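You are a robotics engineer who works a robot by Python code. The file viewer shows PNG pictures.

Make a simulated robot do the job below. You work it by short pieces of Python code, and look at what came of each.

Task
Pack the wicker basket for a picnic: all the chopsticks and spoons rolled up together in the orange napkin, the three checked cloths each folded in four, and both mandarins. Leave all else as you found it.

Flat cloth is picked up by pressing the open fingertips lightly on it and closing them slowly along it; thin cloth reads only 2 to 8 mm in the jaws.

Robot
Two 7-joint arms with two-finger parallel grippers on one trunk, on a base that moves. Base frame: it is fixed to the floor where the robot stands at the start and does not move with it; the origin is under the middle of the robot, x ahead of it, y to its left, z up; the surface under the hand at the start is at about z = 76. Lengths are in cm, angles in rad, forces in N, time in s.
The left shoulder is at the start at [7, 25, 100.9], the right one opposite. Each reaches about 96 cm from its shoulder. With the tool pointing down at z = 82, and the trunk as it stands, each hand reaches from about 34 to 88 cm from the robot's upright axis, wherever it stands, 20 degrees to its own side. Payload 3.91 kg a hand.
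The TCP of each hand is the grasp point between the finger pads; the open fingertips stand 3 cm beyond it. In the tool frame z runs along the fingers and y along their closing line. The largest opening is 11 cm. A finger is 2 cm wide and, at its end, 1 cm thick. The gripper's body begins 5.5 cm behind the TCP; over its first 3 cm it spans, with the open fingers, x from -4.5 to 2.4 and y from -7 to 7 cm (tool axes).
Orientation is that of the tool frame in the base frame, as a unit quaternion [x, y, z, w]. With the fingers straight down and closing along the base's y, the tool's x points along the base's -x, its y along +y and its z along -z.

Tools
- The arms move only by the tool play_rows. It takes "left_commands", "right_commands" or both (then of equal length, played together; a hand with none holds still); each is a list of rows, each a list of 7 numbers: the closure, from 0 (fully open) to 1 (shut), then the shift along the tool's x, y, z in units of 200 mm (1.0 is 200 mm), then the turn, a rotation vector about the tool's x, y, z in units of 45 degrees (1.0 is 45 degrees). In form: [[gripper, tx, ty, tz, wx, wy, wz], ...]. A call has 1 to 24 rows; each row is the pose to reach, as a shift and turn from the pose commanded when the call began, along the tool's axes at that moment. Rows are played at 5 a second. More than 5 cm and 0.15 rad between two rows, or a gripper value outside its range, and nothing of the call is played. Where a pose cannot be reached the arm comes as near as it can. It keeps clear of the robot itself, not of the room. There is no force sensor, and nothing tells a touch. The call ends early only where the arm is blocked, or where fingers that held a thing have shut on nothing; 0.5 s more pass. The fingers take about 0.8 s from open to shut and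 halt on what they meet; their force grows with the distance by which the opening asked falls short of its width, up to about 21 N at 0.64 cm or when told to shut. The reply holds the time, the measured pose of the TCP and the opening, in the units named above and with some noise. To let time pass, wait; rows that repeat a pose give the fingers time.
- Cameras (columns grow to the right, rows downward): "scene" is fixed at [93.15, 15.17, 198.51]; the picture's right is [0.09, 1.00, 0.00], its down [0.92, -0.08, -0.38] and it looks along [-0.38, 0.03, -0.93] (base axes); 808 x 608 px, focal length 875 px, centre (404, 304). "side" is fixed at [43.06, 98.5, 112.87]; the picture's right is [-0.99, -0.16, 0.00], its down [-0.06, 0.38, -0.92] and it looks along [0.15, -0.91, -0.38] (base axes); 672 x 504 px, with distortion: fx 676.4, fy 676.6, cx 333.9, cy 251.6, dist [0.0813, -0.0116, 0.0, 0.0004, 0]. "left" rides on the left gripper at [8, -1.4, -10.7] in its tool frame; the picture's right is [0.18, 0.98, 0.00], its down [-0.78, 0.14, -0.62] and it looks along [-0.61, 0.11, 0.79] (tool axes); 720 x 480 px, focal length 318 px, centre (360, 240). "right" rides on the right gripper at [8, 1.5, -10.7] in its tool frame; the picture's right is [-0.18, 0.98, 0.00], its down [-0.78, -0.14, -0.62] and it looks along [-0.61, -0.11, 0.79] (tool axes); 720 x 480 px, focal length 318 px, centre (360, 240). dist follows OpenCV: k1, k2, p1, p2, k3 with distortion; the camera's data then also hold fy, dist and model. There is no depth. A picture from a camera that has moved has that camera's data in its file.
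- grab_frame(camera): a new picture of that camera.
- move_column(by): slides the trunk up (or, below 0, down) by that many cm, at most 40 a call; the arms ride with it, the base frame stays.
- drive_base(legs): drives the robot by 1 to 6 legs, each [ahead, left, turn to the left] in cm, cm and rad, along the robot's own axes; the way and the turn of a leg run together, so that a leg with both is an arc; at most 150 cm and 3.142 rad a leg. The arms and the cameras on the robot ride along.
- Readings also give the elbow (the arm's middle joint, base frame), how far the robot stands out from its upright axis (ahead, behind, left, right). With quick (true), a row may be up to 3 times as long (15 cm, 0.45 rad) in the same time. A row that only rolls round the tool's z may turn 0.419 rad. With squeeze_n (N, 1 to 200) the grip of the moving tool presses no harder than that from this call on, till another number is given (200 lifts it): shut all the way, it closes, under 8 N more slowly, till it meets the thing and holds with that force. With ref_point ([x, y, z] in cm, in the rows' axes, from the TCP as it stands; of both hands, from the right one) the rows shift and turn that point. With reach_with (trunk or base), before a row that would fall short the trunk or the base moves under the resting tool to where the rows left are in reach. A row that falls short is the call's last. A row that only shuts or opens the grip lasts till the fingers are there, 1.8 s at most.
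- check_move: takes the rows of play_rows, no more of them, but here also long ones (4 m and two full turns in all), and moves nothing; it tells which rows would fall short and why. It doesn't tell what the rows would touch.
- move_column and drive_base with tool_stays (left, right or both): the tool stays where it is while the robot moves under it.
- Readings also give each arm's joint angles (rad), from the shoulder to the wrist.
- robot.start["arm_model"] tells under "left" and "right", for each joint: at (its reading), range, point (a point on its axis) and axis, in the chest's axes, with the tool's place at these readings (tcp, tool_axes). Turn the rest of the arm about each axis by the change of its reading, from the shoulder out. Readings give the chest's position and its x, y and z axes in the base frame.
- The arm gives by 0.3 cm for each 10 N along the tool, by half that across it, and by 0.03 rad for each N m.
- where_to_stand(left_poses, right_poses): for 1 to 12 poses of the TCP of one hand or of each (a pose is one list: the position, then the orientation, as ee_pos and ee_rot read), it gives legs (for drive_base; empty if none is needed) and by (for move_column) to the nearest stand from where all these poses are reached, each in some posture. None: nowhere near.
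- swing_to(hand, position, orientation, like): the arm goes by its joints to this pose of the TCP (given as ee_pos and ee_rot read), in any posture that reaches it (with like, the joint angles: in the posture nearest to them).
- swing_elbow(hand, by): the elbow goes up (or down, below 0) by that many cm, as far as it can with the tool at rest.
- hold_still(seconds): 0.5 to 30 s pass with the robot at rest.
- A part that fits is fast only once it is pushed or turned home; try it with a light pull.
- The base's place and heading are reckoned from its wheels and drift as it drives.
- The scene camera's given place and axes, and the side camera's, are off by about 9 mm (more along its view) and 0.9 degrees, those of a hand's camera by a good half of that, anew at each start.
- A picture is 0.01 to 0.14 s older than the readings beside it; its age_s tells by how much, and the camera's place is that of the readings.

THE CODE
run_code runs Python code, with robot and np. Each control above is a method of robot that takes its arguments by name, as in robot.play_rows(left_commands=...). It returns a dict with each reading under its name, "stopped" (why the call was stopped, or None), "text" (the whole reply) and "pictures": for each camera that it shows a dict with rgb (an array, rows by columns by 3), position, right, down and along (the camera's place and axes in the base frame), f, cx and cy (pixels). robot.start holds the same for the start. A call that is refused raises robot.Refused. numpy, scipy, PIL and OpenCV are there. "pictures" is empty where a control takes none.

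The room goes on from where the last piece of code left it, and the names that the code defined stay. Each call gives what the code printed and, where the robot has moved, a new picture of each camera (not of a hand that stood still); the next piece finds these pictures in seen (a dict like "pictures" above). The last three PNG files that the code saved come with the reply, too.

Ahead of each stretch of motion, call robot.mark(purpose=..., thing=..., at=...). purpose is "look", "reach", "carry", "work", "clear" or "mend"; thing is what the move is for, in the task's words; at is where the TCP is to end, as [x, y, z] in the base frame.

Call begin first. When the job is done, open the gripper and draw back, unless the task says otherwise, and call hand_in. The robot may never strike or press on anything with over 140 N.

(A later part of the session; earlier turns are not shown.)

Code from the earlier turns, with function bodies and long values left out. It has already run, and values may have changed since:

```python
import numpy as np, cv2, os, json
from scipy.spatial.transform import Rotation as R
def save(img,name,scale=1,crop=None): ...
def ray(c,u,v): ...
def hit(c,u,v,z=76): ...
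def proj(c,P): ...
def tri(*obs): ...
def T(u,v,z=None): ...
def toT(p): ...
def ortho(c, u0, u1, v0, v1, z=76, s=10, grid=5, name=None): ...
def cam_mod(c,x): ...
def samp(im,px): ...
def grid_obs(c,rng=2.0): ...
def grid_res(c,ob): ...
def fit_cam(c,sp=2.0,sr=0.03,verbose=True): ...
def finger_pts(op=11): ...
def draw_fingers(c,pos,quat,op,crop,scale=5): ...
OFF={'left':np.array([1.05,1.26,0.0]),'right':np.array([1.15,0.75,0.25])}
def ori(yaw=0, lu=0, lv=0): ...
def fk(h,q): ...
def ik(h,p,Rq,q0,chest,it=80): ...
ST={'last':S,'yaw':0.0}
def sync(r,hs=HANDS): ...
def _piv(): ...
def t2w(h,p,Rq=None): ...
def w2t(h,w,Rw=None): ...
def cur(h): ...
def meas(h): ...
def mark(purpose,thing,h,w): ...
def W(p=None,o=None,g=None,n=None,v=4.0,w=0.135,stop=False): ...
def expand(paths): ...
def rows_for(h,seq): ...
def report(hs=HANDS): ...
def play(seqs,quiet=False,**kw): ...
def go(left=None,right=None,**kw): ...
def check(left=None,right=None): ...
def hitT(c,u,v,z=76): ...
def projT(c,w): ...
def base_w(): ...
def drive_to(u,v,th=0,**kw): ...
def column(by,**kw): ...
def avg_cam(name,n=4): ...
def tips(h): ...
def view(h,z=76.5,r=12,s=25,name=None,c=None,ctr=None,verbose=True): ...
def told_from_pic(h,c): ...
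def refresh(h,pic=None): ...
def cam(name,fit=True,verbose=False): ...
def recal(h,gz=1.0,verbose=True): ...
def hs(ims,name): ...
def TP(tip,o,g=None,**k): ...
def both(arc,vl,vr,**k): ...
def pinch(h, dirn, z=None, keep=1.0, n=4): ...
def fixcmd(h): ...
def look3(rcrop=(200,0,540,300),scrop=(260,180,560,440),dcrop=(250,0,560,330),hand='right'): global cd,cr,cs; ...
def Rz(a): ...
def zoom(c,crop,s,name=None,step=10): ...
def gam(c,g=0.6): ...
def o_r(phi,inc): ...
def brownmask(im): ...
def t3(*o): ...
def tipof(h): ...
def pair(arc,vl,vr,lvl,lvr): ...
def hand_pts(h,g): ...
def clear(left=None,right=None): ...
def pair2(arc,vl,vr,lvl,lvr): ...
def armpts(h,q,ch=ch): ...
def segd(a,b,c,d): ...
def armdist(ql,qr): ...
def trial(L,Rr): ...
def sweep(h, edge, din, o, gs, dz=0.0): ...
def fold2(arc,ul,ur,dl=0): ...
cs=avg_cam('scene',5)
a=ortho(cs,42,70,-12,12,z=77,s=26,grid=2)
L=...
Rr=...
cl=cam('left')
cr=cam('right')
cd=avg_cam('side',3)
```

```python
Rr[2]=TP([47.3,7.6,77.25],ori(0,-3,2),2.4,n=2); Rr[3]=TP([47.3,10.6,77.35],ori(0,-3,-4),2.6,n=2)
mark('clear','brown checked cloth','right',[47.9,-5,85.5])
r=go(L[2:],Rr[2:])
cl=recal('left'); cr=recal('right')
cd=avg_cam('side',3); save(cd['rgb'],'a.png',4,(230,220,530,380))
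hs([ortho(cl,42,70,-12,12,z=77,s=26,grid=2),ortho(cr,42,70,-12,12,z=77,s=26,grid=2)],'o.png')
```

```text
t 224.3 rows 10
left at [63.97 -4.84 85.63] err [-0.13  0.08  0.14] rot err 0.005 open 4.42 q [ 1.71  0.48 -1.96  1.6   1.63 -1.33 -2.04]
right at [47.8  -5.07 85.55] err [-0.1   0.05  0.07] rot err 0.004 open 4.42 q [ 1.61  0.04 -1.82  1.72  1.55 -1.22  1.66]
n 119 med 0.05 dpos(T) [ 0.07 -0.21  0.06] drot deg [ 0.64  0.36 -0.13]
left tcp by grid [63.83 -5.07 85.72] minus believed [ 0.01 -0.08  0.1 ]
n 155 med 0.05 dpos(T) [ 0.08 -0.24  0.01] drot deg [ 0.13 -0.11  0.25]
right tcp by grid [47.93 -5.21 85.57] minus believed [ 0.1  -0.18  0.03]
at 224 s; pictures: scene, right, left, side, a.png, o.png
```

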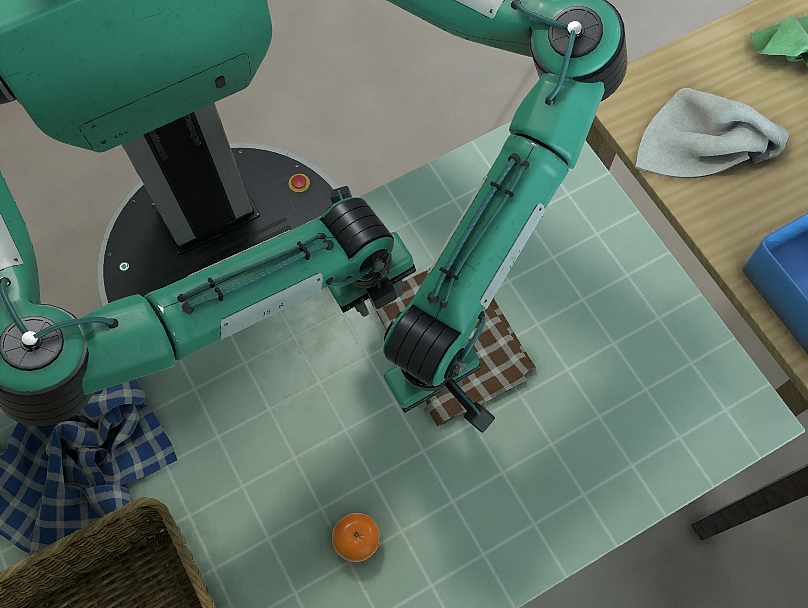

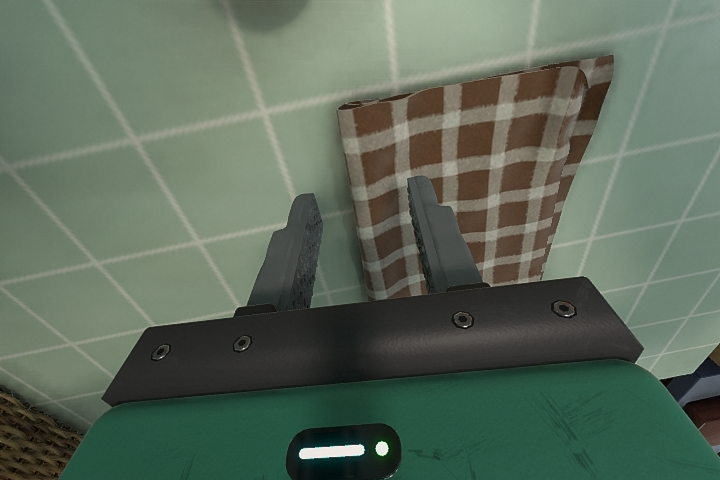

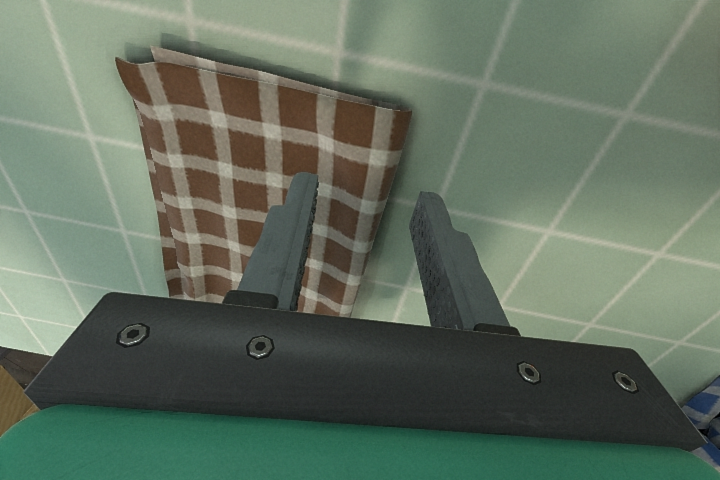

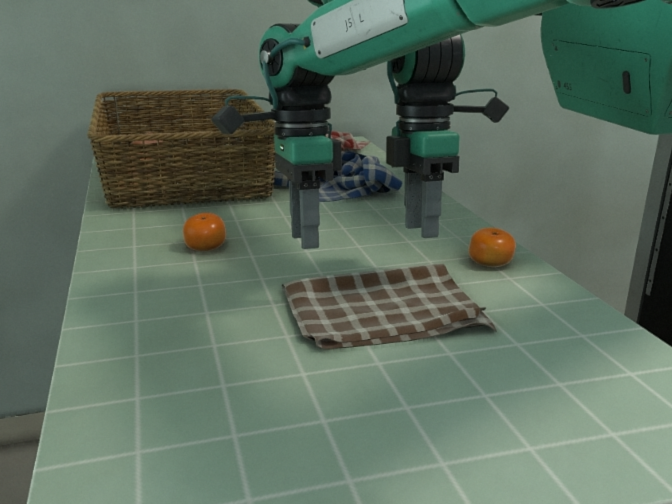

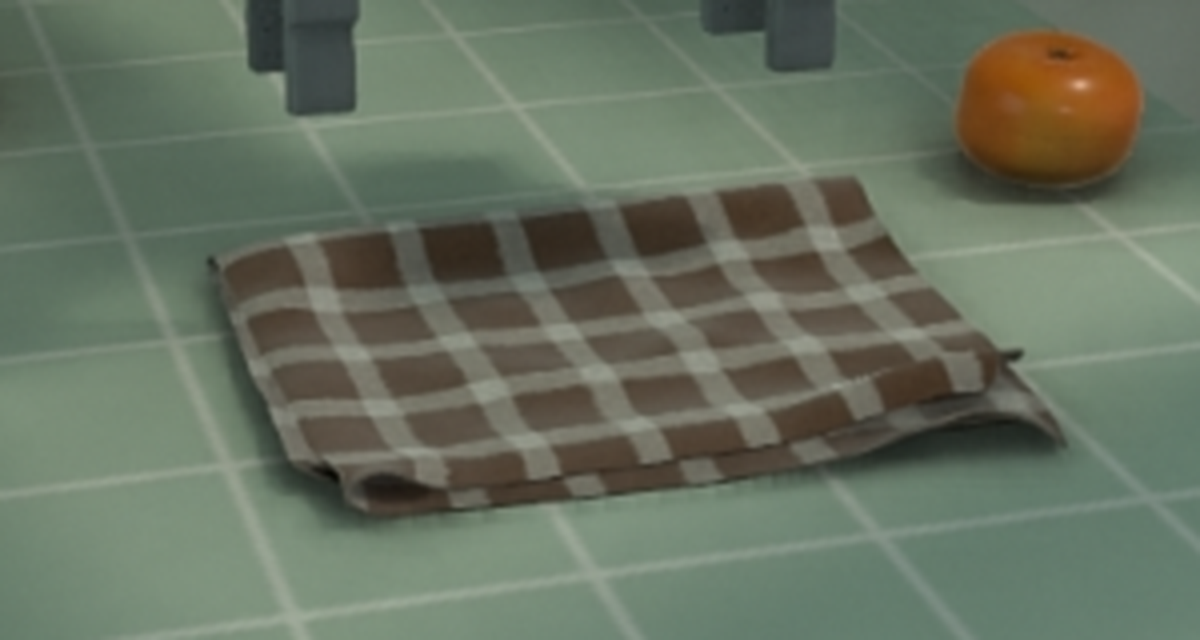

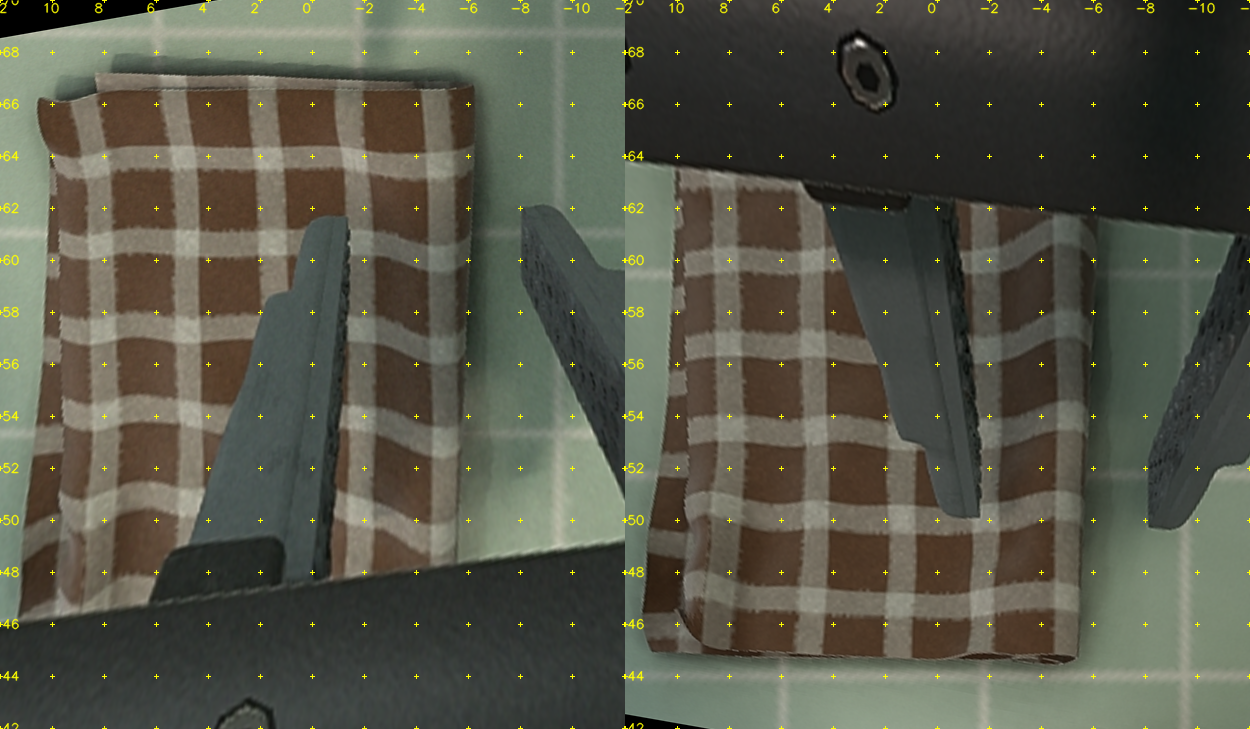

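```python
ol=ori(-180,0,-6); orr=ori(0,0,-6)
el=np.array([64.0,-3.3,76.42]); er=np.array([48.0,-2.7,76.45])
def pre(h,e,din,o,g,dz,n=None):
    w=sweep(h,e,din,o,[(g,n)],dz); return w
L=pre('left',el,(0,1),ol,3.8,1.6)+sweep('left',el,(0,1),ol,[(3.8,2),(0.9,5),(0,1),(0,1)])
Rr=pre('right',er,(0,1),orr,3.8,1.6)+sweep('right',er,(0,1),orr,[(3.8,2),(0.9,5),(0,1),(0,1)])
mark('reach','brown checked cloth','right',[48,-3.3,79.4])
r=go(L,Rr)
cl=cam('left'); cr=cam('right')
hs([zoom(gam(cl),(230,80,510,280),3,step=20),zoom(gam(cr),(230,100,510,300),3,step=20)],'b.png')
cd=avg_cam('side',3); save(cd['rgb'],'a.png',4,(230,220,530,380))
```

```text
t 227.1 rows 11
left at [63.88 -3.87 79.7 ] err [-0.12 -0.03  0.32] rot err 0.007 open 0.46 q [ 1.62  0.48 -2.    1.56  1.56 -1.26 -2.05]
right at [48.03 -3.3  79.55] err [ 0.03 -0.06  0.14] rot err 0.005 open 1.02 q [ 1.51 -0.02 -1.88  1.62  1.48 -1.17  1.66]
at 227 s; pictures: scene, right, left, side, b.png, a.png
```

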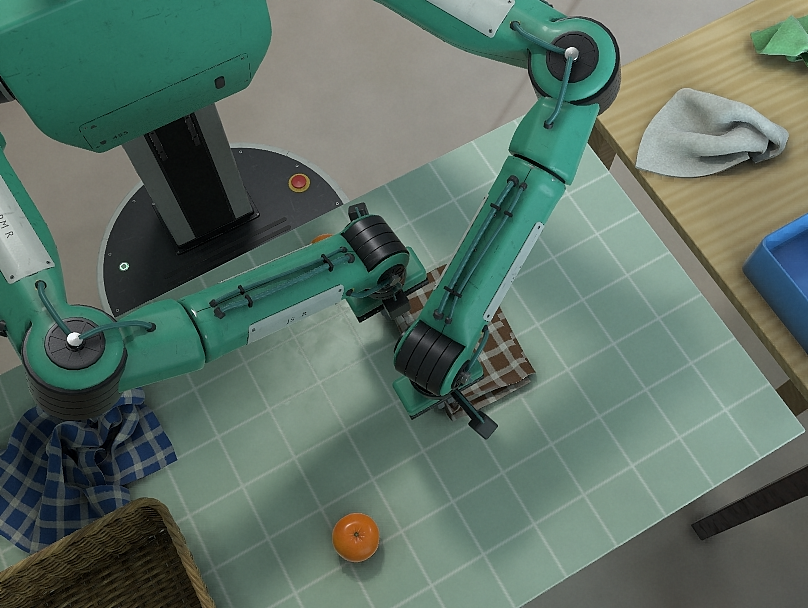

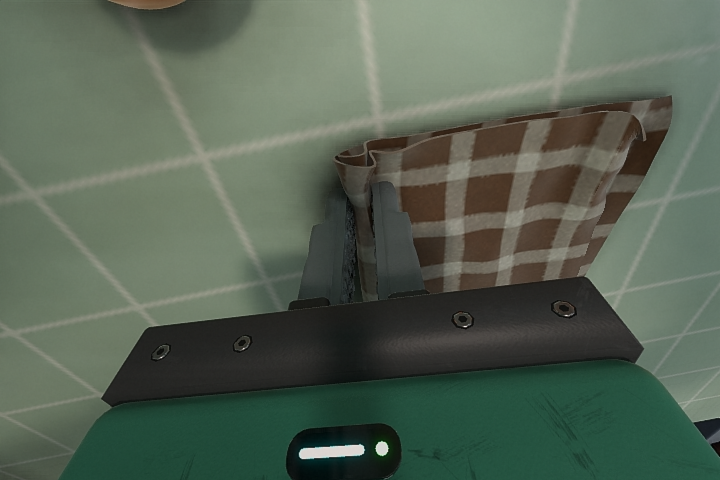

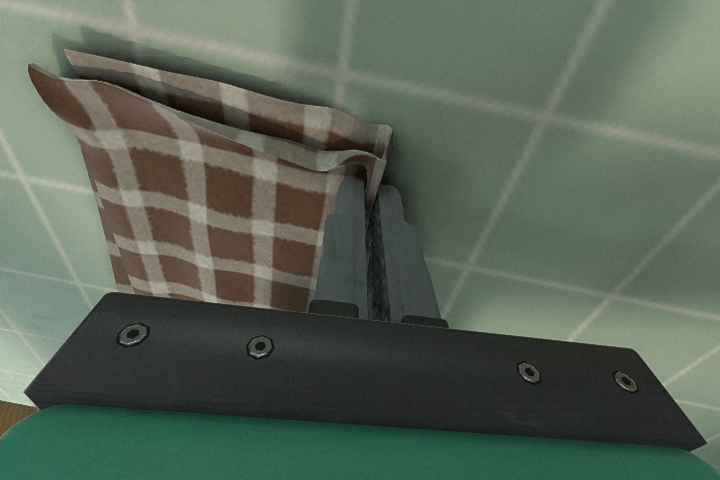

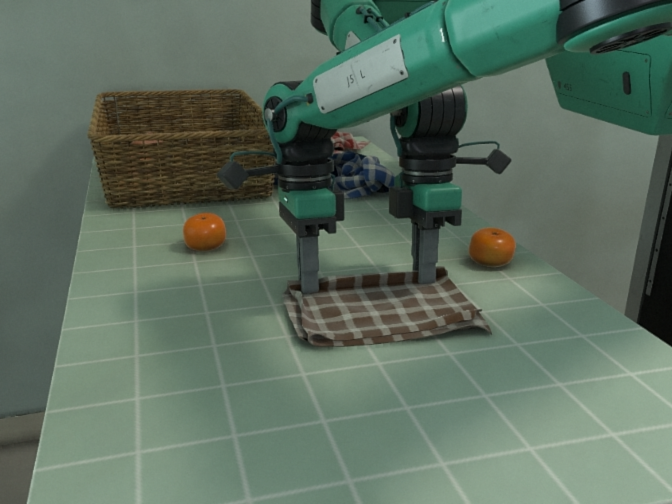

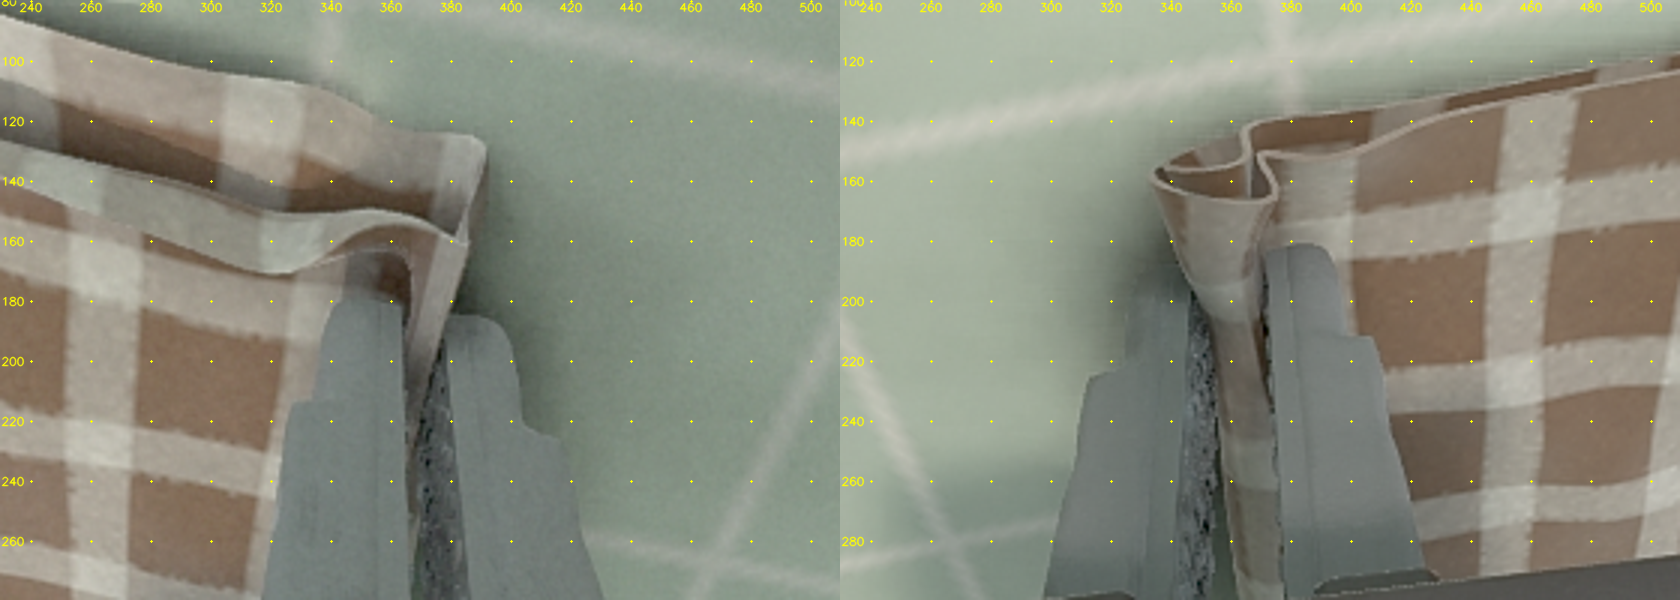

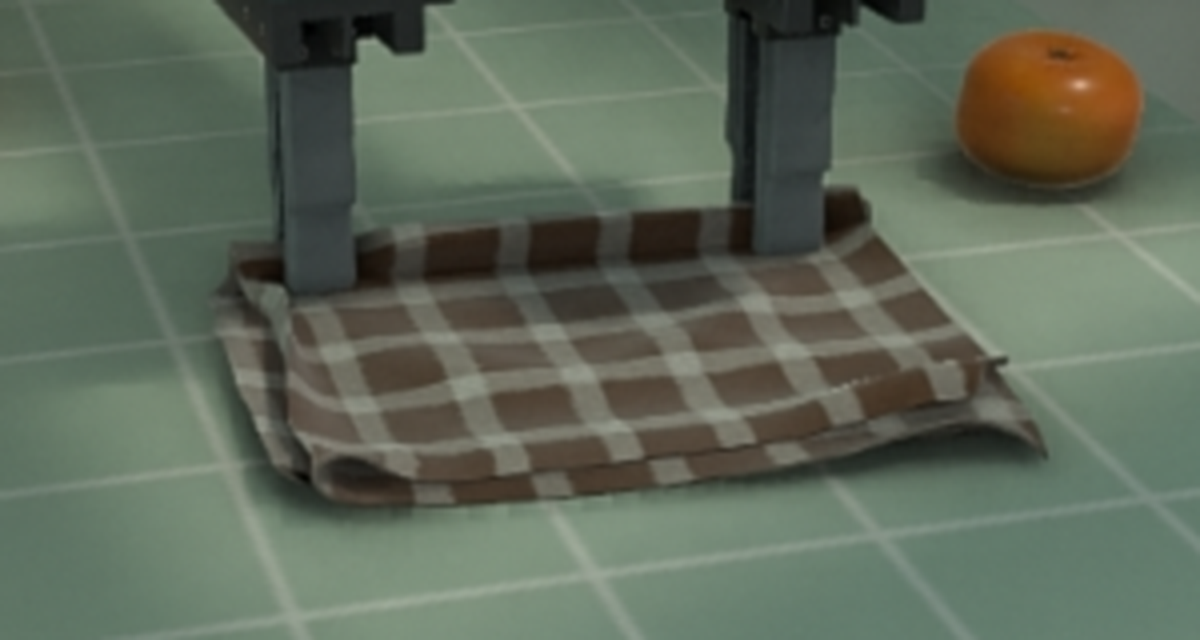

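```python
def ikb(h,w,q0,b):
    Rb=Rz(-b[2]); p=Rb.apply(np.array(w['p'])-[b[0],b[1],0]); q,e,el=ik(h,p,Rb*w['o'],q0,np.array([0.3,0,b[3] if len(b)>3 else 112.9]))
    return q,e,Rz(b[2]).apply(el)+[b[0],b[1],0]
def trialb(L,Rr,b,ql=None,qr=None,pr=True):
    ql=np.array(ST['last']['left_joint angles']) if ql is None else ql; qr=np.array(ST['last']['right_joint angles']) if qr is None else qr
    for l,r in zip(L,Rr):
        ql,el,ell=ikb('left',l,ql,b); qr,er,elr=ikb('right',r,qr,b)
        print('  ',np.round(l['p'],0),'eL %.1f eR %.1f'%(el,er),'d %.1f'%min(armdist(ql,qr)),'q2,q4 L',ql[[1,3]],'R',qr[[1,3]],'elb',ell.round(0),elr.round(0))
L,Rr=both([(62.5,93,0),(75.5,78.5,15)],-50.5,-66.5)
for b in [(2,-44,0),(2,-50,0),(6,-44,0),(8,-40,0),(6,-38,-10),(8,-34,-12),(10,-34,-10)]:
    print(b); trialb(L,Rr,b)
print(robot.start['text'][:1500])
```

```text
(2, -44, 0)
   [ 62. -50.  96.] eL 0.0 eR 0.0 d 16.0 q2,q4 L [0.13 1.38] R [0.76 1.71] elb [ 49. -16. 117.] [ 39. -95. 116.]
   [ 76. -50.  81.] eL 2.8 eR 0.0 d 16.8 q2,q4 L [-0.33  0.15] R [0.31 0.72] elb [ 45. -35. 107.] [ 47. -79. 106.]
(2, -50, 0)
   [ 62. -50.  96.] eL 0.0 eR 0.0 d 16.0 q2,q4 L [0.27 1.49] R [0.64 1.69] elb [ 48. -17. 117.] [ 42. -97. 117.]
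   [ 76. -50.  81.] eL 0.4 eR 0.0 d 16.1 q2,q4 L [-0.29  0.1 ] R [0.21 0.68] elb [ 46. -38. 106.] [ 48. -82. 106.]
(6, -44, 0)
   [ 62. -50.  96.] eL 0.0 eR 0.0 d 16.0 q2,q4 L [0.16 1.52] R [0.82 1.85] elb [ 53. -15. 118.] [ 42. -97. 116.]
   [ 76. -50.  81.] eL 0.0 eR 0.0 d 16.0 q2,q4 L [-0.23  0.41] R [0.44 1.  ] elb [ 51. -30. 105.] [ 50. -84. 107.]
(8, -40, 0)
   [ 62. -50.  96.] eL 0.0 eR 0.0 d 16.0 q2,q4 L [0.07 1.49] R [0.93 1.92] elb [ 55. -14. 118.] [ 40. -96. 116.]
   [ 76. -50.  81.] eL 0.0 eR 0.0 d 16.0 q2,q4 L [-0.29  0.41] R [0.55 1.11] elb [ 52. -28. 105.] [ 50. -84. 107.]
(6, -38, -10)
   [ 62. -50.  96.] eL 0.0 eR 0.0 d 16.0 q2,q4 L [0.24 1.55] R [0.67 1.69] elb [ 57. -14. 118.] [ 36. -93. 117.]
   [ 76. -50.  81.] eL 0.0 eR 0.0 d 16.0 q2,q4 L [-0.03  0.63] R [0.19 0.68] elb [ 55. -25. 105.] [ 46. -76. 106.]
(8, -34, -12)
   [ 62. -50.  96.] eL 0.0 eR 0.0 d 16.0 q2,q4 L [0.2  1.55] R [0.72 1.72] elb [ 60. -14. 118.] [ 35. -91. 116.]
   [ 76. -50.  81.] eL 0.0 eR 0.0 d 16.0 q2,q4 L [-0.03  0.68] R [0.24 0.75] elb [ 58. -22. 105.] [ 46. -76. 106.]
(10, -34, -10)
   [ 62. -50.  96.] eL 0.0 eR 0.0 d 16.0 q2,q4 L [0.15 1.57] R [0.81 1.82] elb [ 61. -14. 118.] [ 36. -92. 116.]
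   [ 76. -50.  81.] eL 0.0 eR 0.0 d 16.0 q2,q4 L [-0.05  0.74] R [0.38 0.95] elb [ 59. -21. 105.] [ 47. -79. 107.]
time_s: 0.0
left_ee_pos: [43.99, 55.41, 92.28]
left_ee_rot: [-0.001, 1.0, -0.002, 0.003]
left_opening: 10.99
left_joint angles: [2.557, 1.56, -2.276, 1.883, 1.667, -1.826, 0.333]
left_elbow: [9.12, 64.99, 101.71]
right_ee_pos: [52.86, 6.52, 97.62]
right_ee_rot: [-0.002, 1.0, -0.002, -0.003]
right_opening: 10.99
right_joint angles: [1.841, 0.166, -1.489, 1.56, 1.841, -1.698, 1.421]
right_elbow: [45.3, -29.59, 111.69]
trunk travel left (down, up): [-44.4, 49.6]
robot x, y, heading: [-0.01, 0.17, 0.004]
stands out: [58.0, 29.0, 72.0, 36.0]
chest position: [0.33, 0.21, 100.81]
chest axes: [[1.0, -0.0001, -0.0033], [0.0, 1.0, -0.0021], [0.0033, 0.0021, 1.0]]
at 227 s; pictures: none, as the robot has not moved
```

```python
print(tipof('left'),tipof('right'))
def duo(pts,half=8.0):
    # pts: (u,v,z,angle,lean toward the crease side,n); angle 0: left far, right near
    L=[];Rr=[]
    for u,v,z,a,ln,n in pts:
        d=np.array([np.cos(np.radians(a)),np.sin(np.radians(a)),0])*half; c=np.array([u,v,z])
        L.append(TP(c+d,Rz(a)*ori(-180,0,-ln),n=n)); Rr.append(TP(c-d,Rz(a)*ori(0,0,-ln),n=n))
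    return L,Rr
L,Rr=duo([(56,-3.0,79,-1,5,2),(56,-2.5,86,0,2,3),(56.5,-5,93,8,0,3),(58,-11,100,32,0,4),(60.5,-20,105,65,0,5),(63.4,-29.4,107,99,0,6)])
check(L,Rr); trialb(L,Rr,(2,-18.4,0))
```

```text
[64.   -3.52 76.4 ] [48.   -2.92 76.43]
23 rows: every row is in reach
   [64. -3. 82.] eL 0.0 eR 0.0 d 13.3 q2,q4 L [0.54 1.57] R [0.   1.61] elb [ 44.  25. 108.] [ 48. -42. 105.]
   [64. -3. 89.] eL 0.0 eR 0.0 d 13.3 q2,q4 L [0.59 1.62] R [-0.04  1.61] elb [ 43.  27. 112.] [ 49. -40. 112.]
   [64. -4. 96.] eL 0.0 eR 0.0 d 14.3 q2,q4 L [0.58 1.6 ] R [0.03 1.67] elb [ 43.  27. 116.] [ 49. -43. 119.]
   [ 65.  -7. 103.] eL 0.0 eR 0.0 d 16.0 q2,q4 L [0.5  1.54] R [0.26 1.78] elb [ 44.  24. 121.] [ 47. -52. 124.]
   [ 64. -13. 108.] eL 0.0 eR 0.0 d 16.0 q2,q4 L [0.37 1.47] R [0.51 1.74] elb [ 45.  19. 125.] [ 43. -61. 126.]
   [ 62. -21. 110.] eL 0.0 eR 0.0 d 16.0 q2,q4 L [0.19 1.37] R [0.62 1.53] elb [ 46.  12. 126.] [ 40. -65. 125.]
at 227 s; pictures: scene, side
```

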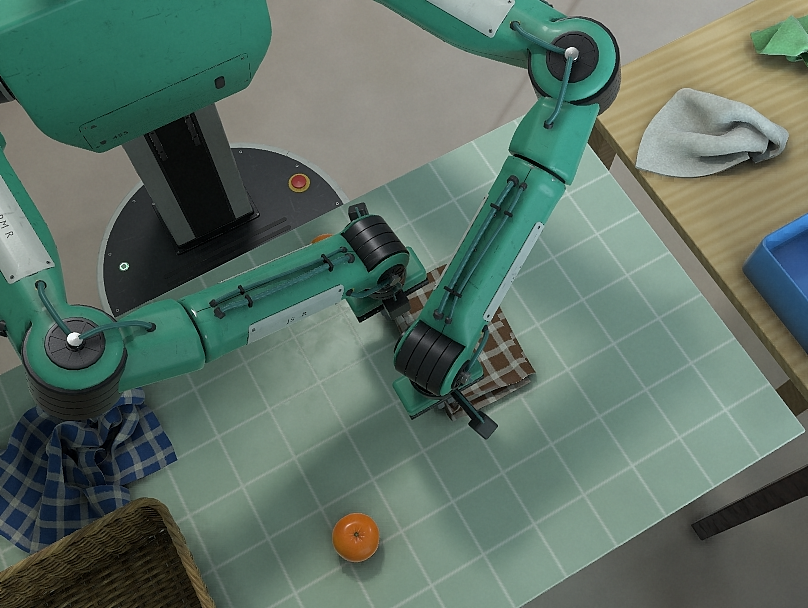

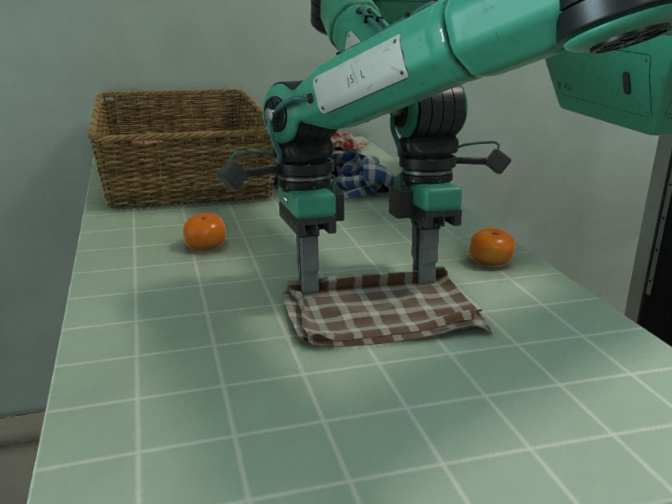

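```python
print('wall base',hitT(cd,5,443,0),hitT(cd,40,437,0))
mark('carry','brown checked cloth','right',[64.7,-37.3,110])
r=go(L,Rr)
cd=avg_cam('side',3); save(cd['rgb'],'a.png',3,(170,0,500,260))
```

```text
wall base [122.89 -91.24   0.  ] [114.72 -91.35   0.  ]
t 232.0 rows 23
left at [ 62.05 -21.93 110.13] err [-0.1  -0.43  0.13] rot err 0.005 open 0.4 q [ 2.09  0.17 -1.87  1.39  2.1  -1.48 -0.29]
right at [ 64.64 -37.58 109.99] err [-0.01 -0.28 -0.01] rot err 0.007 open 0.3 q [ 1.8   0.63 -1.48  1.54  1.75 -1.79 -0.79]
at 232 s; pictures: scene, right, left, side, a.png
```

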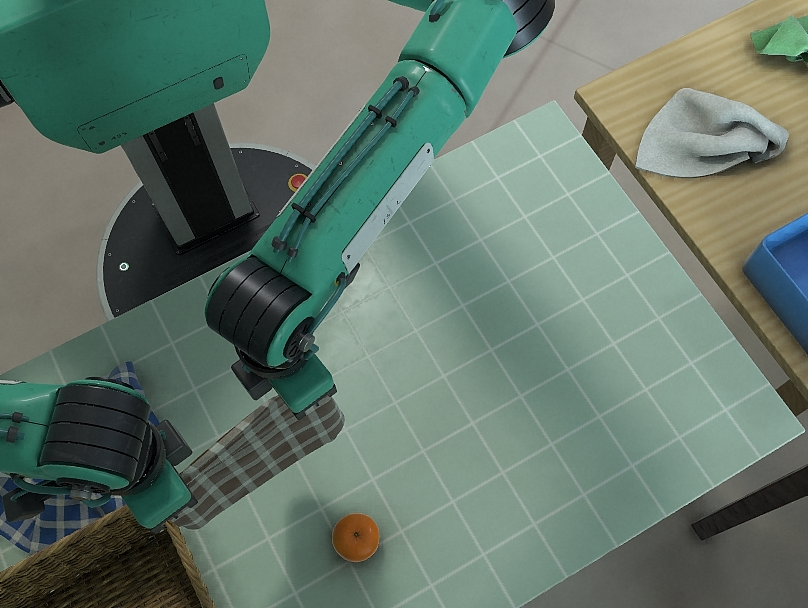

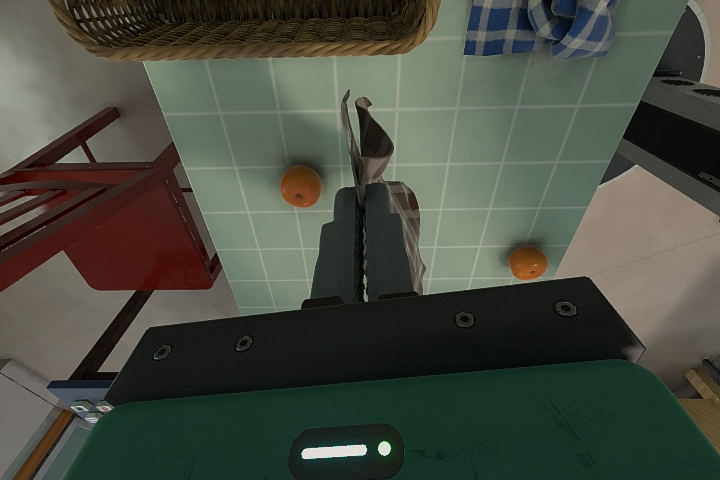

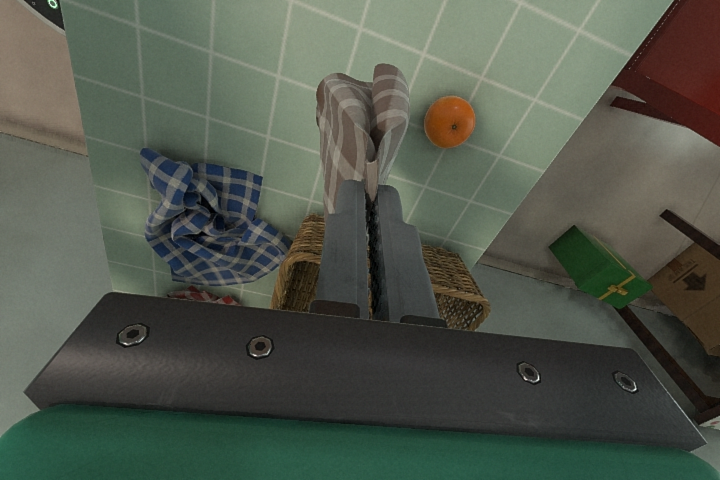

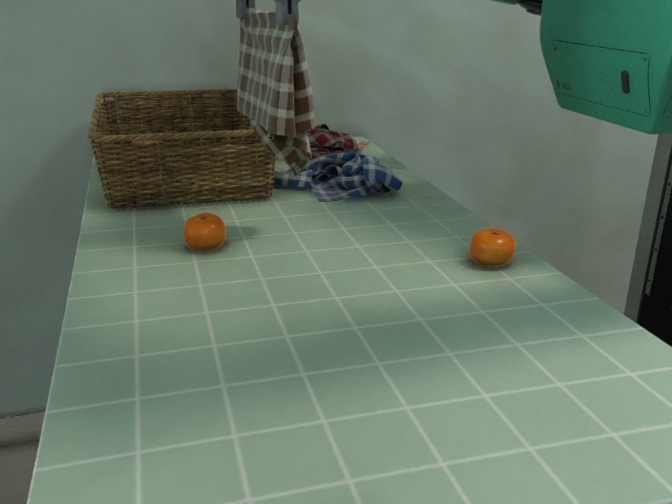

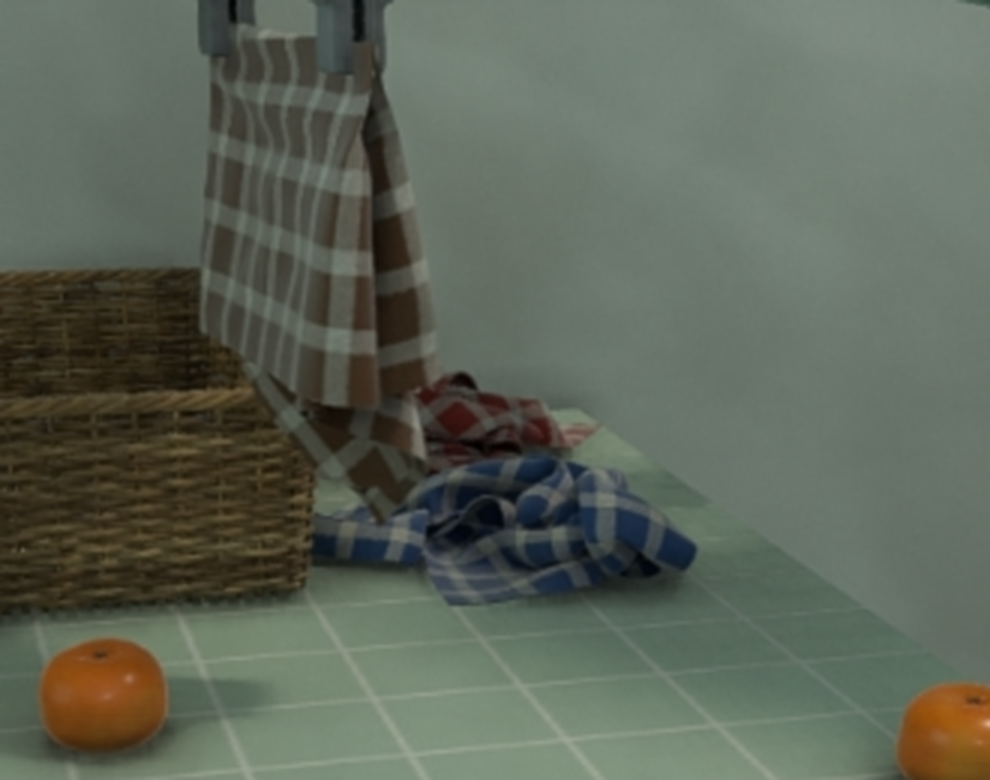

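```python
cl=cam('left',verbose=True); cr=cam('right',verbose=True); cs=avg_cam('scene',4)
hs([zoom(gam(cl,.8),(280,40,460,240),4,step=20),zoom(gam(cr,.8),(290,70,470,270),4,step=20)],'b.png')
zoom(gam(cs,.8),(150,360,380,550),5,'c.png',step=20)
zoom(gam(cd,.8),(220,0,340,190),6,'a.png',step=10);
```

```text
n 217 med 0.04 dpos(T) [ 0.03 -0.14  0.4 ] drot deg [-0.02  0.23  0.01]
left tcp by grid [ 62.03 -22.1  110.53] minus believed [-0.01 -0.14  0.39]
n 288 med 0.03 dpos(T) [ 0.17 -0.92  0.39] drot deg [-0.6  -0.62 -0.08]
right tcp by grid [ 64.87 -38.38 110.34] minus believed [ 0.3  -1.03  0.31]
at 233 s; pictures: b.png, c.png, a.png
```

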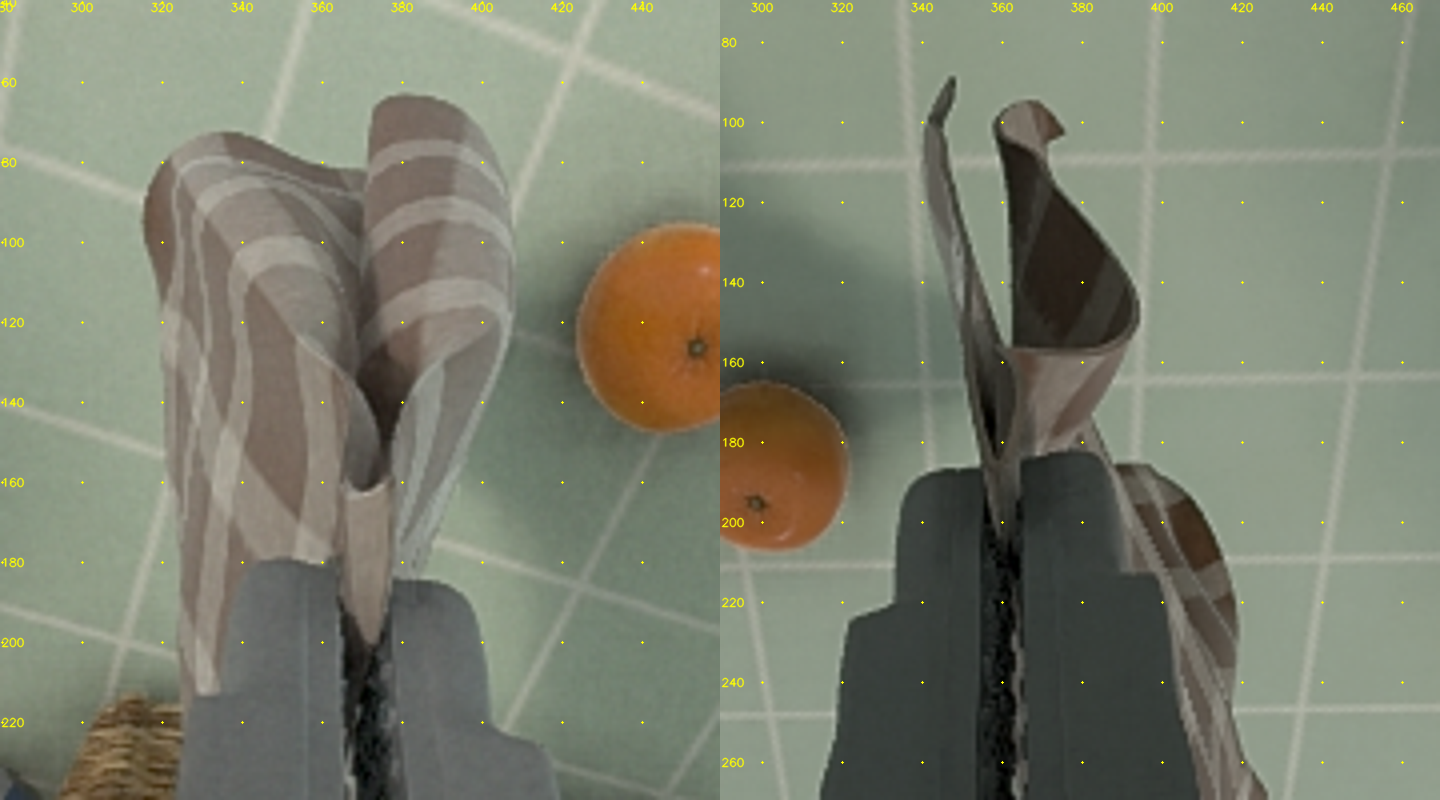

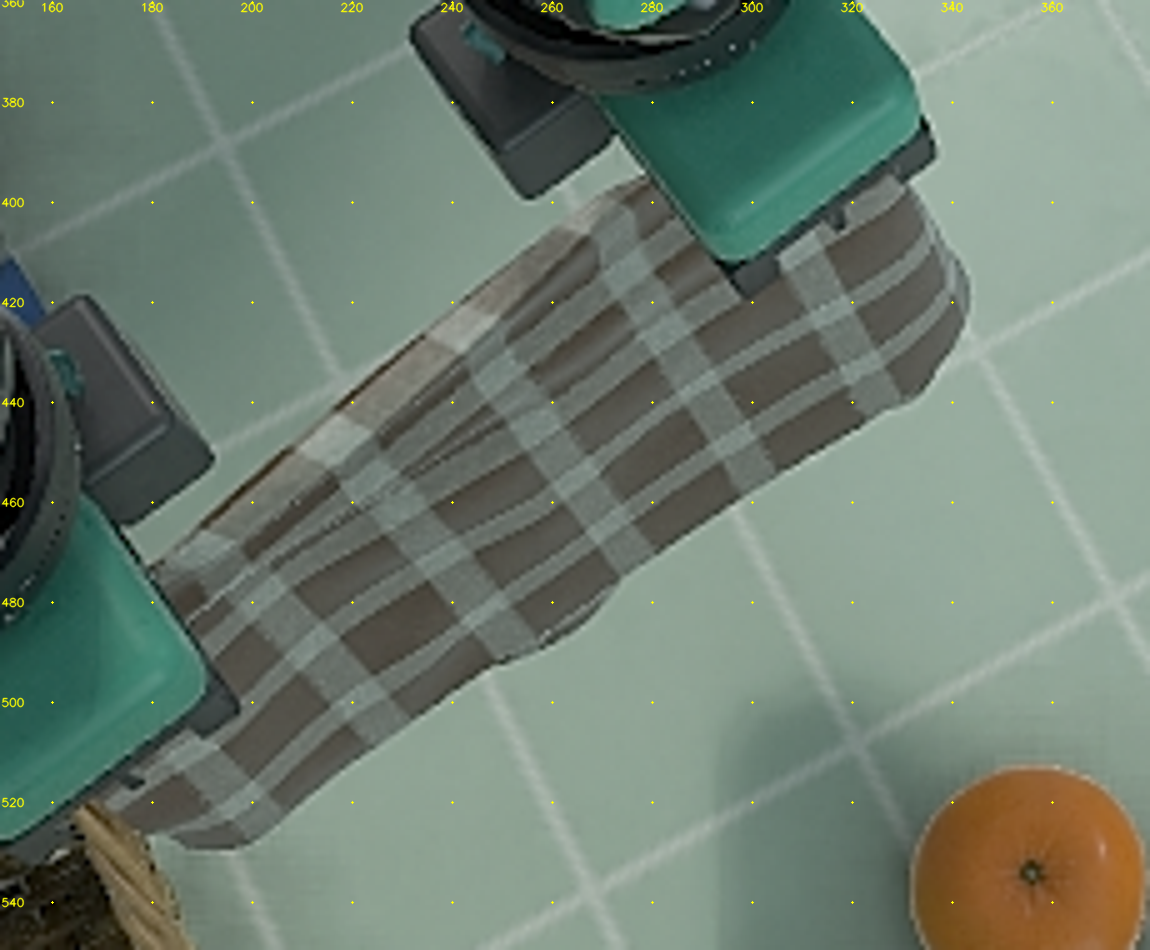

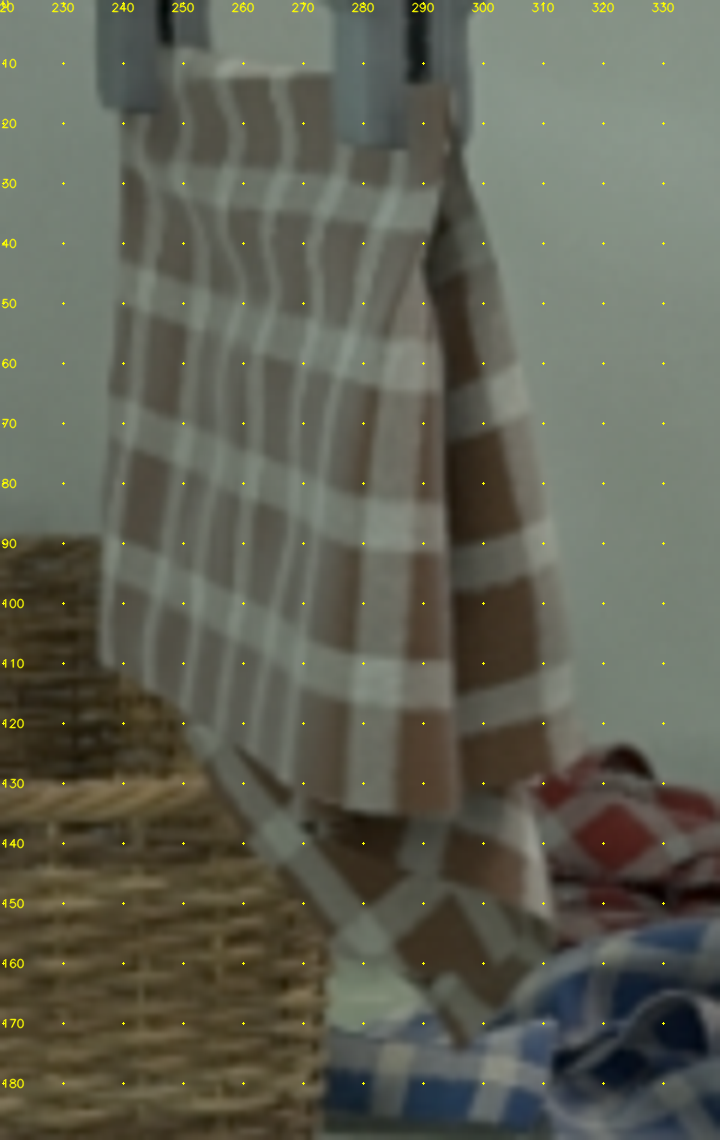

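```python
from scipy.optimize import minimize
import time
def cone(xl,xr,Hh,Lg,r0=1.5,N=48,seed=0):
    # sheet x in [-xl,xr], y in [0,Hh] below the grip
    s0=0 if xr>0 else np.pi/2; s1=np.pi if xl>0 else np.pi/2
    s=s0+(np.arange(N)+.5)*(s1-s0)/N; ds=(s1-s0)/N
    Rr=np.minimum(Hh/np.sin(s),np.where(np.cos(s)>0,xr/np.maximum(np.cos(s),1e-9),xl/np.maximum(-np.cos(s),1e-9)))
    Bm=np.array([np.cos(k*np.pi*(s-s0)/(s1-s0)) for k in range(10)]).T
    def shape(x):
        k=Bm@x; Ms=R.from_rotvec(np.c_[k*ds,0*k,np.full(N,ds)]).as_matrix(); F=np.eye(3); U=[]
        for M in Ms: F=F@M; U.append(F[:,0])
        return k,np.array(U)
    def E(x):
        k,U=shape(x); m=(U*(Rr**3/3)[:,None]).sum(0)*ds
        return 0.5*Lg**3*(k**2*np.log(Rr/r0)).sum()*ds-np.linalg.norm(m)
    x0=np.zeros(10); x0[0]=.5; x0[2]=-.3
    res=minimize(E,x0,method='BFGS'); k,U=shape(res.x); m=(U*(Rr**3/3)[:,None]).sum(0); m/=np.linalg.norm(m)
    P=U*Rr[:,None]
    print('Lg',Lg,(xl,xr,Hh),'edge angles from vertical',np.degrees(np.arccos(U[[0,-1]]@m)).round(0),'angle between edges',np.degrees(np.arccos(U[0]@U[-1])).round(0),'kmax',abs(k).max().round(2))
for Lg in (1.8,2.3,3.0):
    cone(0,31.5,43.4,Lg); cone(7.9,7.9,20,Lg); cone(10.8,10.8,14,Lg); cone(0,20,14,Lg)
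```

```text
Lg 1.8 (0, 31.5, 43.4) edge angles from vertical [16. 13.] angle between edges 28.0 kmax 8.15
Lg 1.8 (7.9, 7.9, 20) edge angles from vertical [48. 47.] angle between edges 66.0 kmax 4.08
Lg 1.8 (10.8, 10.8, 14) edge angles from vertical [38. 38.] angle between edges 69.0 kmax 3.6
Lg 1.8 (0, 20, 14) edge angles from vertical [24. 30.] angle between edges 26.0 kmax 4.32
Lg 2.3 (0, 31.5, 43.4) edge angles from vertical [19. 16.] angle between edges 23.0 kmax 5.95
Lg 2.3 (7.9, 7.9, 20) edge angles from vertical [62. 61.] angle between edges 5.0 kmax 2.87
Lg 2.3 (10.8, 10.8, 14) edge angles from vertical [41. 41.] angle between edges 42.0 kmax 3.55
Lg 2.3 (0, 20, 14) edge angles from vertical [32. 50.] angle between edges 78.0 kmax 1.48
Lg 3.0 (0, 31.5, 43.4) edge angles from vertical [23. 20.] angle between edges 3.0 kmax 5.29
Lg 3.0 (7.9, 7.9, 20) edge angles from vertical [88. 88.] angle between edges 176.0 kmax 0.0
Lg 3.0 (10.8, 10.8, 14) edge angles from vertical [46. 46.] angle between edges 2.0 kmax 2.96
Lg 3.0 (0, 20, 14) edge angles from vertical [34. 54.] angle between edges 88.0 kmax 0.0
at 233 s; pictures: none, as the robot has not moved
```

```python
recal('left',verbose=False); recal('right',verbose=False)
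tl,tr=tipof('left'),tipof('right'); print(tl,tr,np.linalg.norm(tl-tr))
def tilt(pl,a,b,bl,dist=15.9,depth=0,g=None,n=None):
    # left tip at pl; crease runs to the right hand, b deg below level; left hand follows by bl deg
    Y=Rz(a-90); d=Y.apply([0,-np.cos(np.radians(b)),-np.sin(np.radians(b))])
    o_l=Y*ori(-90,0,-bl); o_rr=Y*ori(90,0,-b)
    return TP(pl,o_l,n=n),TP(np.array(pl)+d*dist+o_rr.apply([0,0,depth]),o_rr,g,n=n)
ps=[tilt([61.5,-19,108.5],99,12,4,n=2),tilt([60.5,-15,110],99,32,14,n=3),tilt([60,-13,110.5],99,50,24,n=3),tilt([60,-12.5,110.5],99,62,30,n=2)]
L=[p[0] for p in ps]; Rr=[p[1] for p in ps]
check(L,Rr); trialb(L,Rr,(2,-18.4,0)); clear(L,Rr)
def handdist(l,r,gl=0.5,gr=5):
    A=l['p']+l['o'].apply(hand_pts('left',gl)); B=r['p']+r['o'].apply(hand_pts('right',gr)); return np.linalg.norm(A[:,None]-B[None],axis=2).min()
print([round(handdist(l,r),1) for l,r in zip(L,Rr)])
```

```text
[ 62.13 -21.64 107.4 ] [ 64.95 -38.34 107.31] 16.92794010713259
10 rows: every row is in reach
   [ 62. -19. 111.] eL 0.0 eR 0.0 d 17.3 q2,q4 L [0.21 1.39] R [0.66 1.56] elb [ 45.  13. 128.] [ 41. -67. 121.]
   [ 61. -16. 113.] eL 0.0 eR 0.0 d 19.0 q2,q4 L [0.2 1.4] R [0.68 1.62] elb [ 44.  12. 132.] [ 41. -67. 111.]
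   [ 60. -14. 113.] eL 0.0 eR 0.0 d 20.3 q2,q4 L [0.14 1.37] R [0.62 1.64] elb [ 43.  10. 134.] [ 40. -66. 101.]
   [ 60. -14. 113.] eL 0.0 eR 0.0 d 21.3 q2,q4 L [0.09 1.34] R [0.53 1.63] elb [ 43.   8. 134.] [ 39. -62.  94.]
left tips over table 31.9 body 39.6 mandarin 28.7 basket 29.6
right tips over table 19.6 body 17.8 mandarin 17.8 basket 7.0
[np.float64(7.4), np.float64(9.8), np.float64(11.1), np.float64(12.1)]
at 233 s; pictures: scene, side
```

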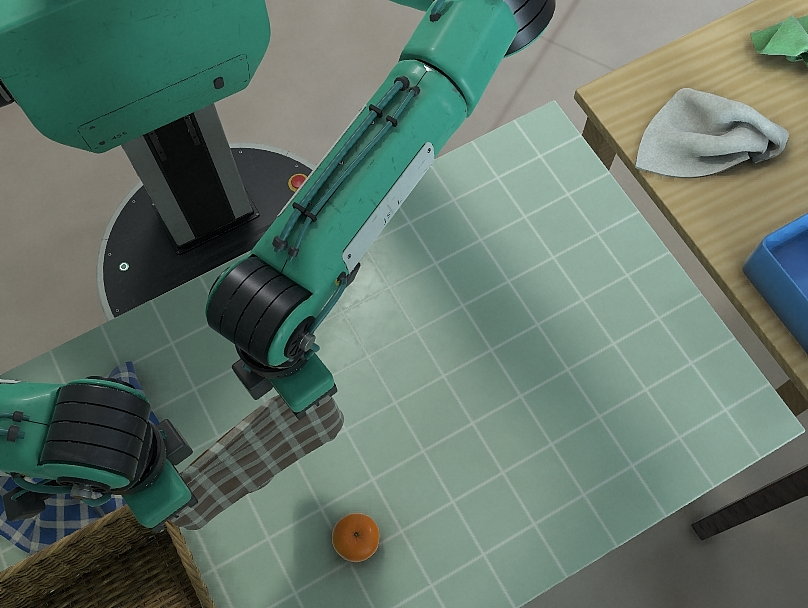

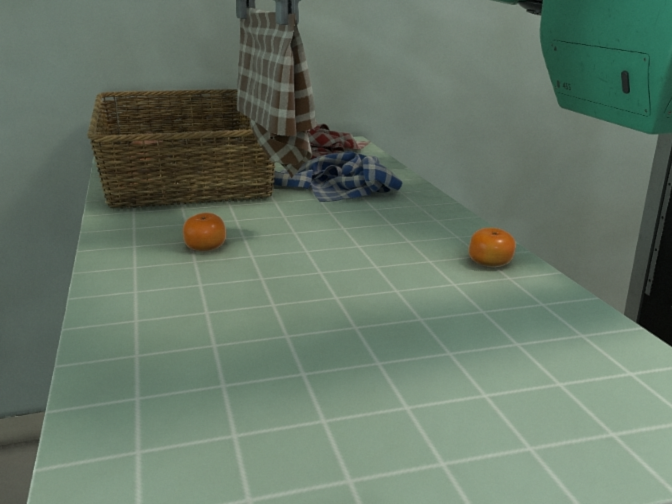

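```python
ps=[tilt([61.5,-19,109.5],99,12,4,16.4,n=2),tilt([60.5,-15,112],99,32,14,16.3,n=3),tilt([60,-13,113],99,50,24,16.2,n=3),tilt([60,-12.5,113],99,62,30,16.2,n=2)]
L=[p[0] for p in ps]; Rr=[p[1] for p in ps]
mark('mend','brown checked cloth','right',Rr[-1]['p'])
r=go(L,Rr); print(r['right_elbow'])
cl=cam('left',verbose=True); cr=cam('right',verbose=True); cd=avg_cam('side',3)
hs([zoom(gam(cl,.8),(250,0,490,240),3,step=20),zoom(gam(cr,.8),(250,30,490,270),3,step=20)],'b.png')
zoom(gam(cd,.8),(220,0,370,220),5,'a.png',step=10);
```

```text
t 235.6 rows 10
left at [ 60.16 -14.21 115.59] err [-0.07 -0.23 -0.  ] rot err 0.006 open 0.4 q [ 2.26  0.07 -2.07  1.33  2.14 -1.88 -0.41]
right at [ 61.65 -22.77 100.3 ] err [ 0.05 -0.14  0.2 ] rot err 0.007 open 0.3 q [ 1.24  0.65 -1.19  1.65  2.16 -1.03 -0.98]
[63.9, -43.9, 102.69]
n 337 med 0.04 dpos(T) [0.13 0.08 0.19] drot deg [0.07 0.17 0.18]
left tcp by grid [ 60.25 -14.2  115.78] minus believed [0.09 0.1  0.19]
n 238 med 0.04 dpos(T) [-0.1   0.16 -0.32] drot deg [-0.52 -0.59 -0.35]
right tcp by grid [ 61.52 -22.4  100.07] minus believed [-0.04  0.19 -0.45]
at 236 s; pictures: scene, right, left, side, b.png, a.png
```

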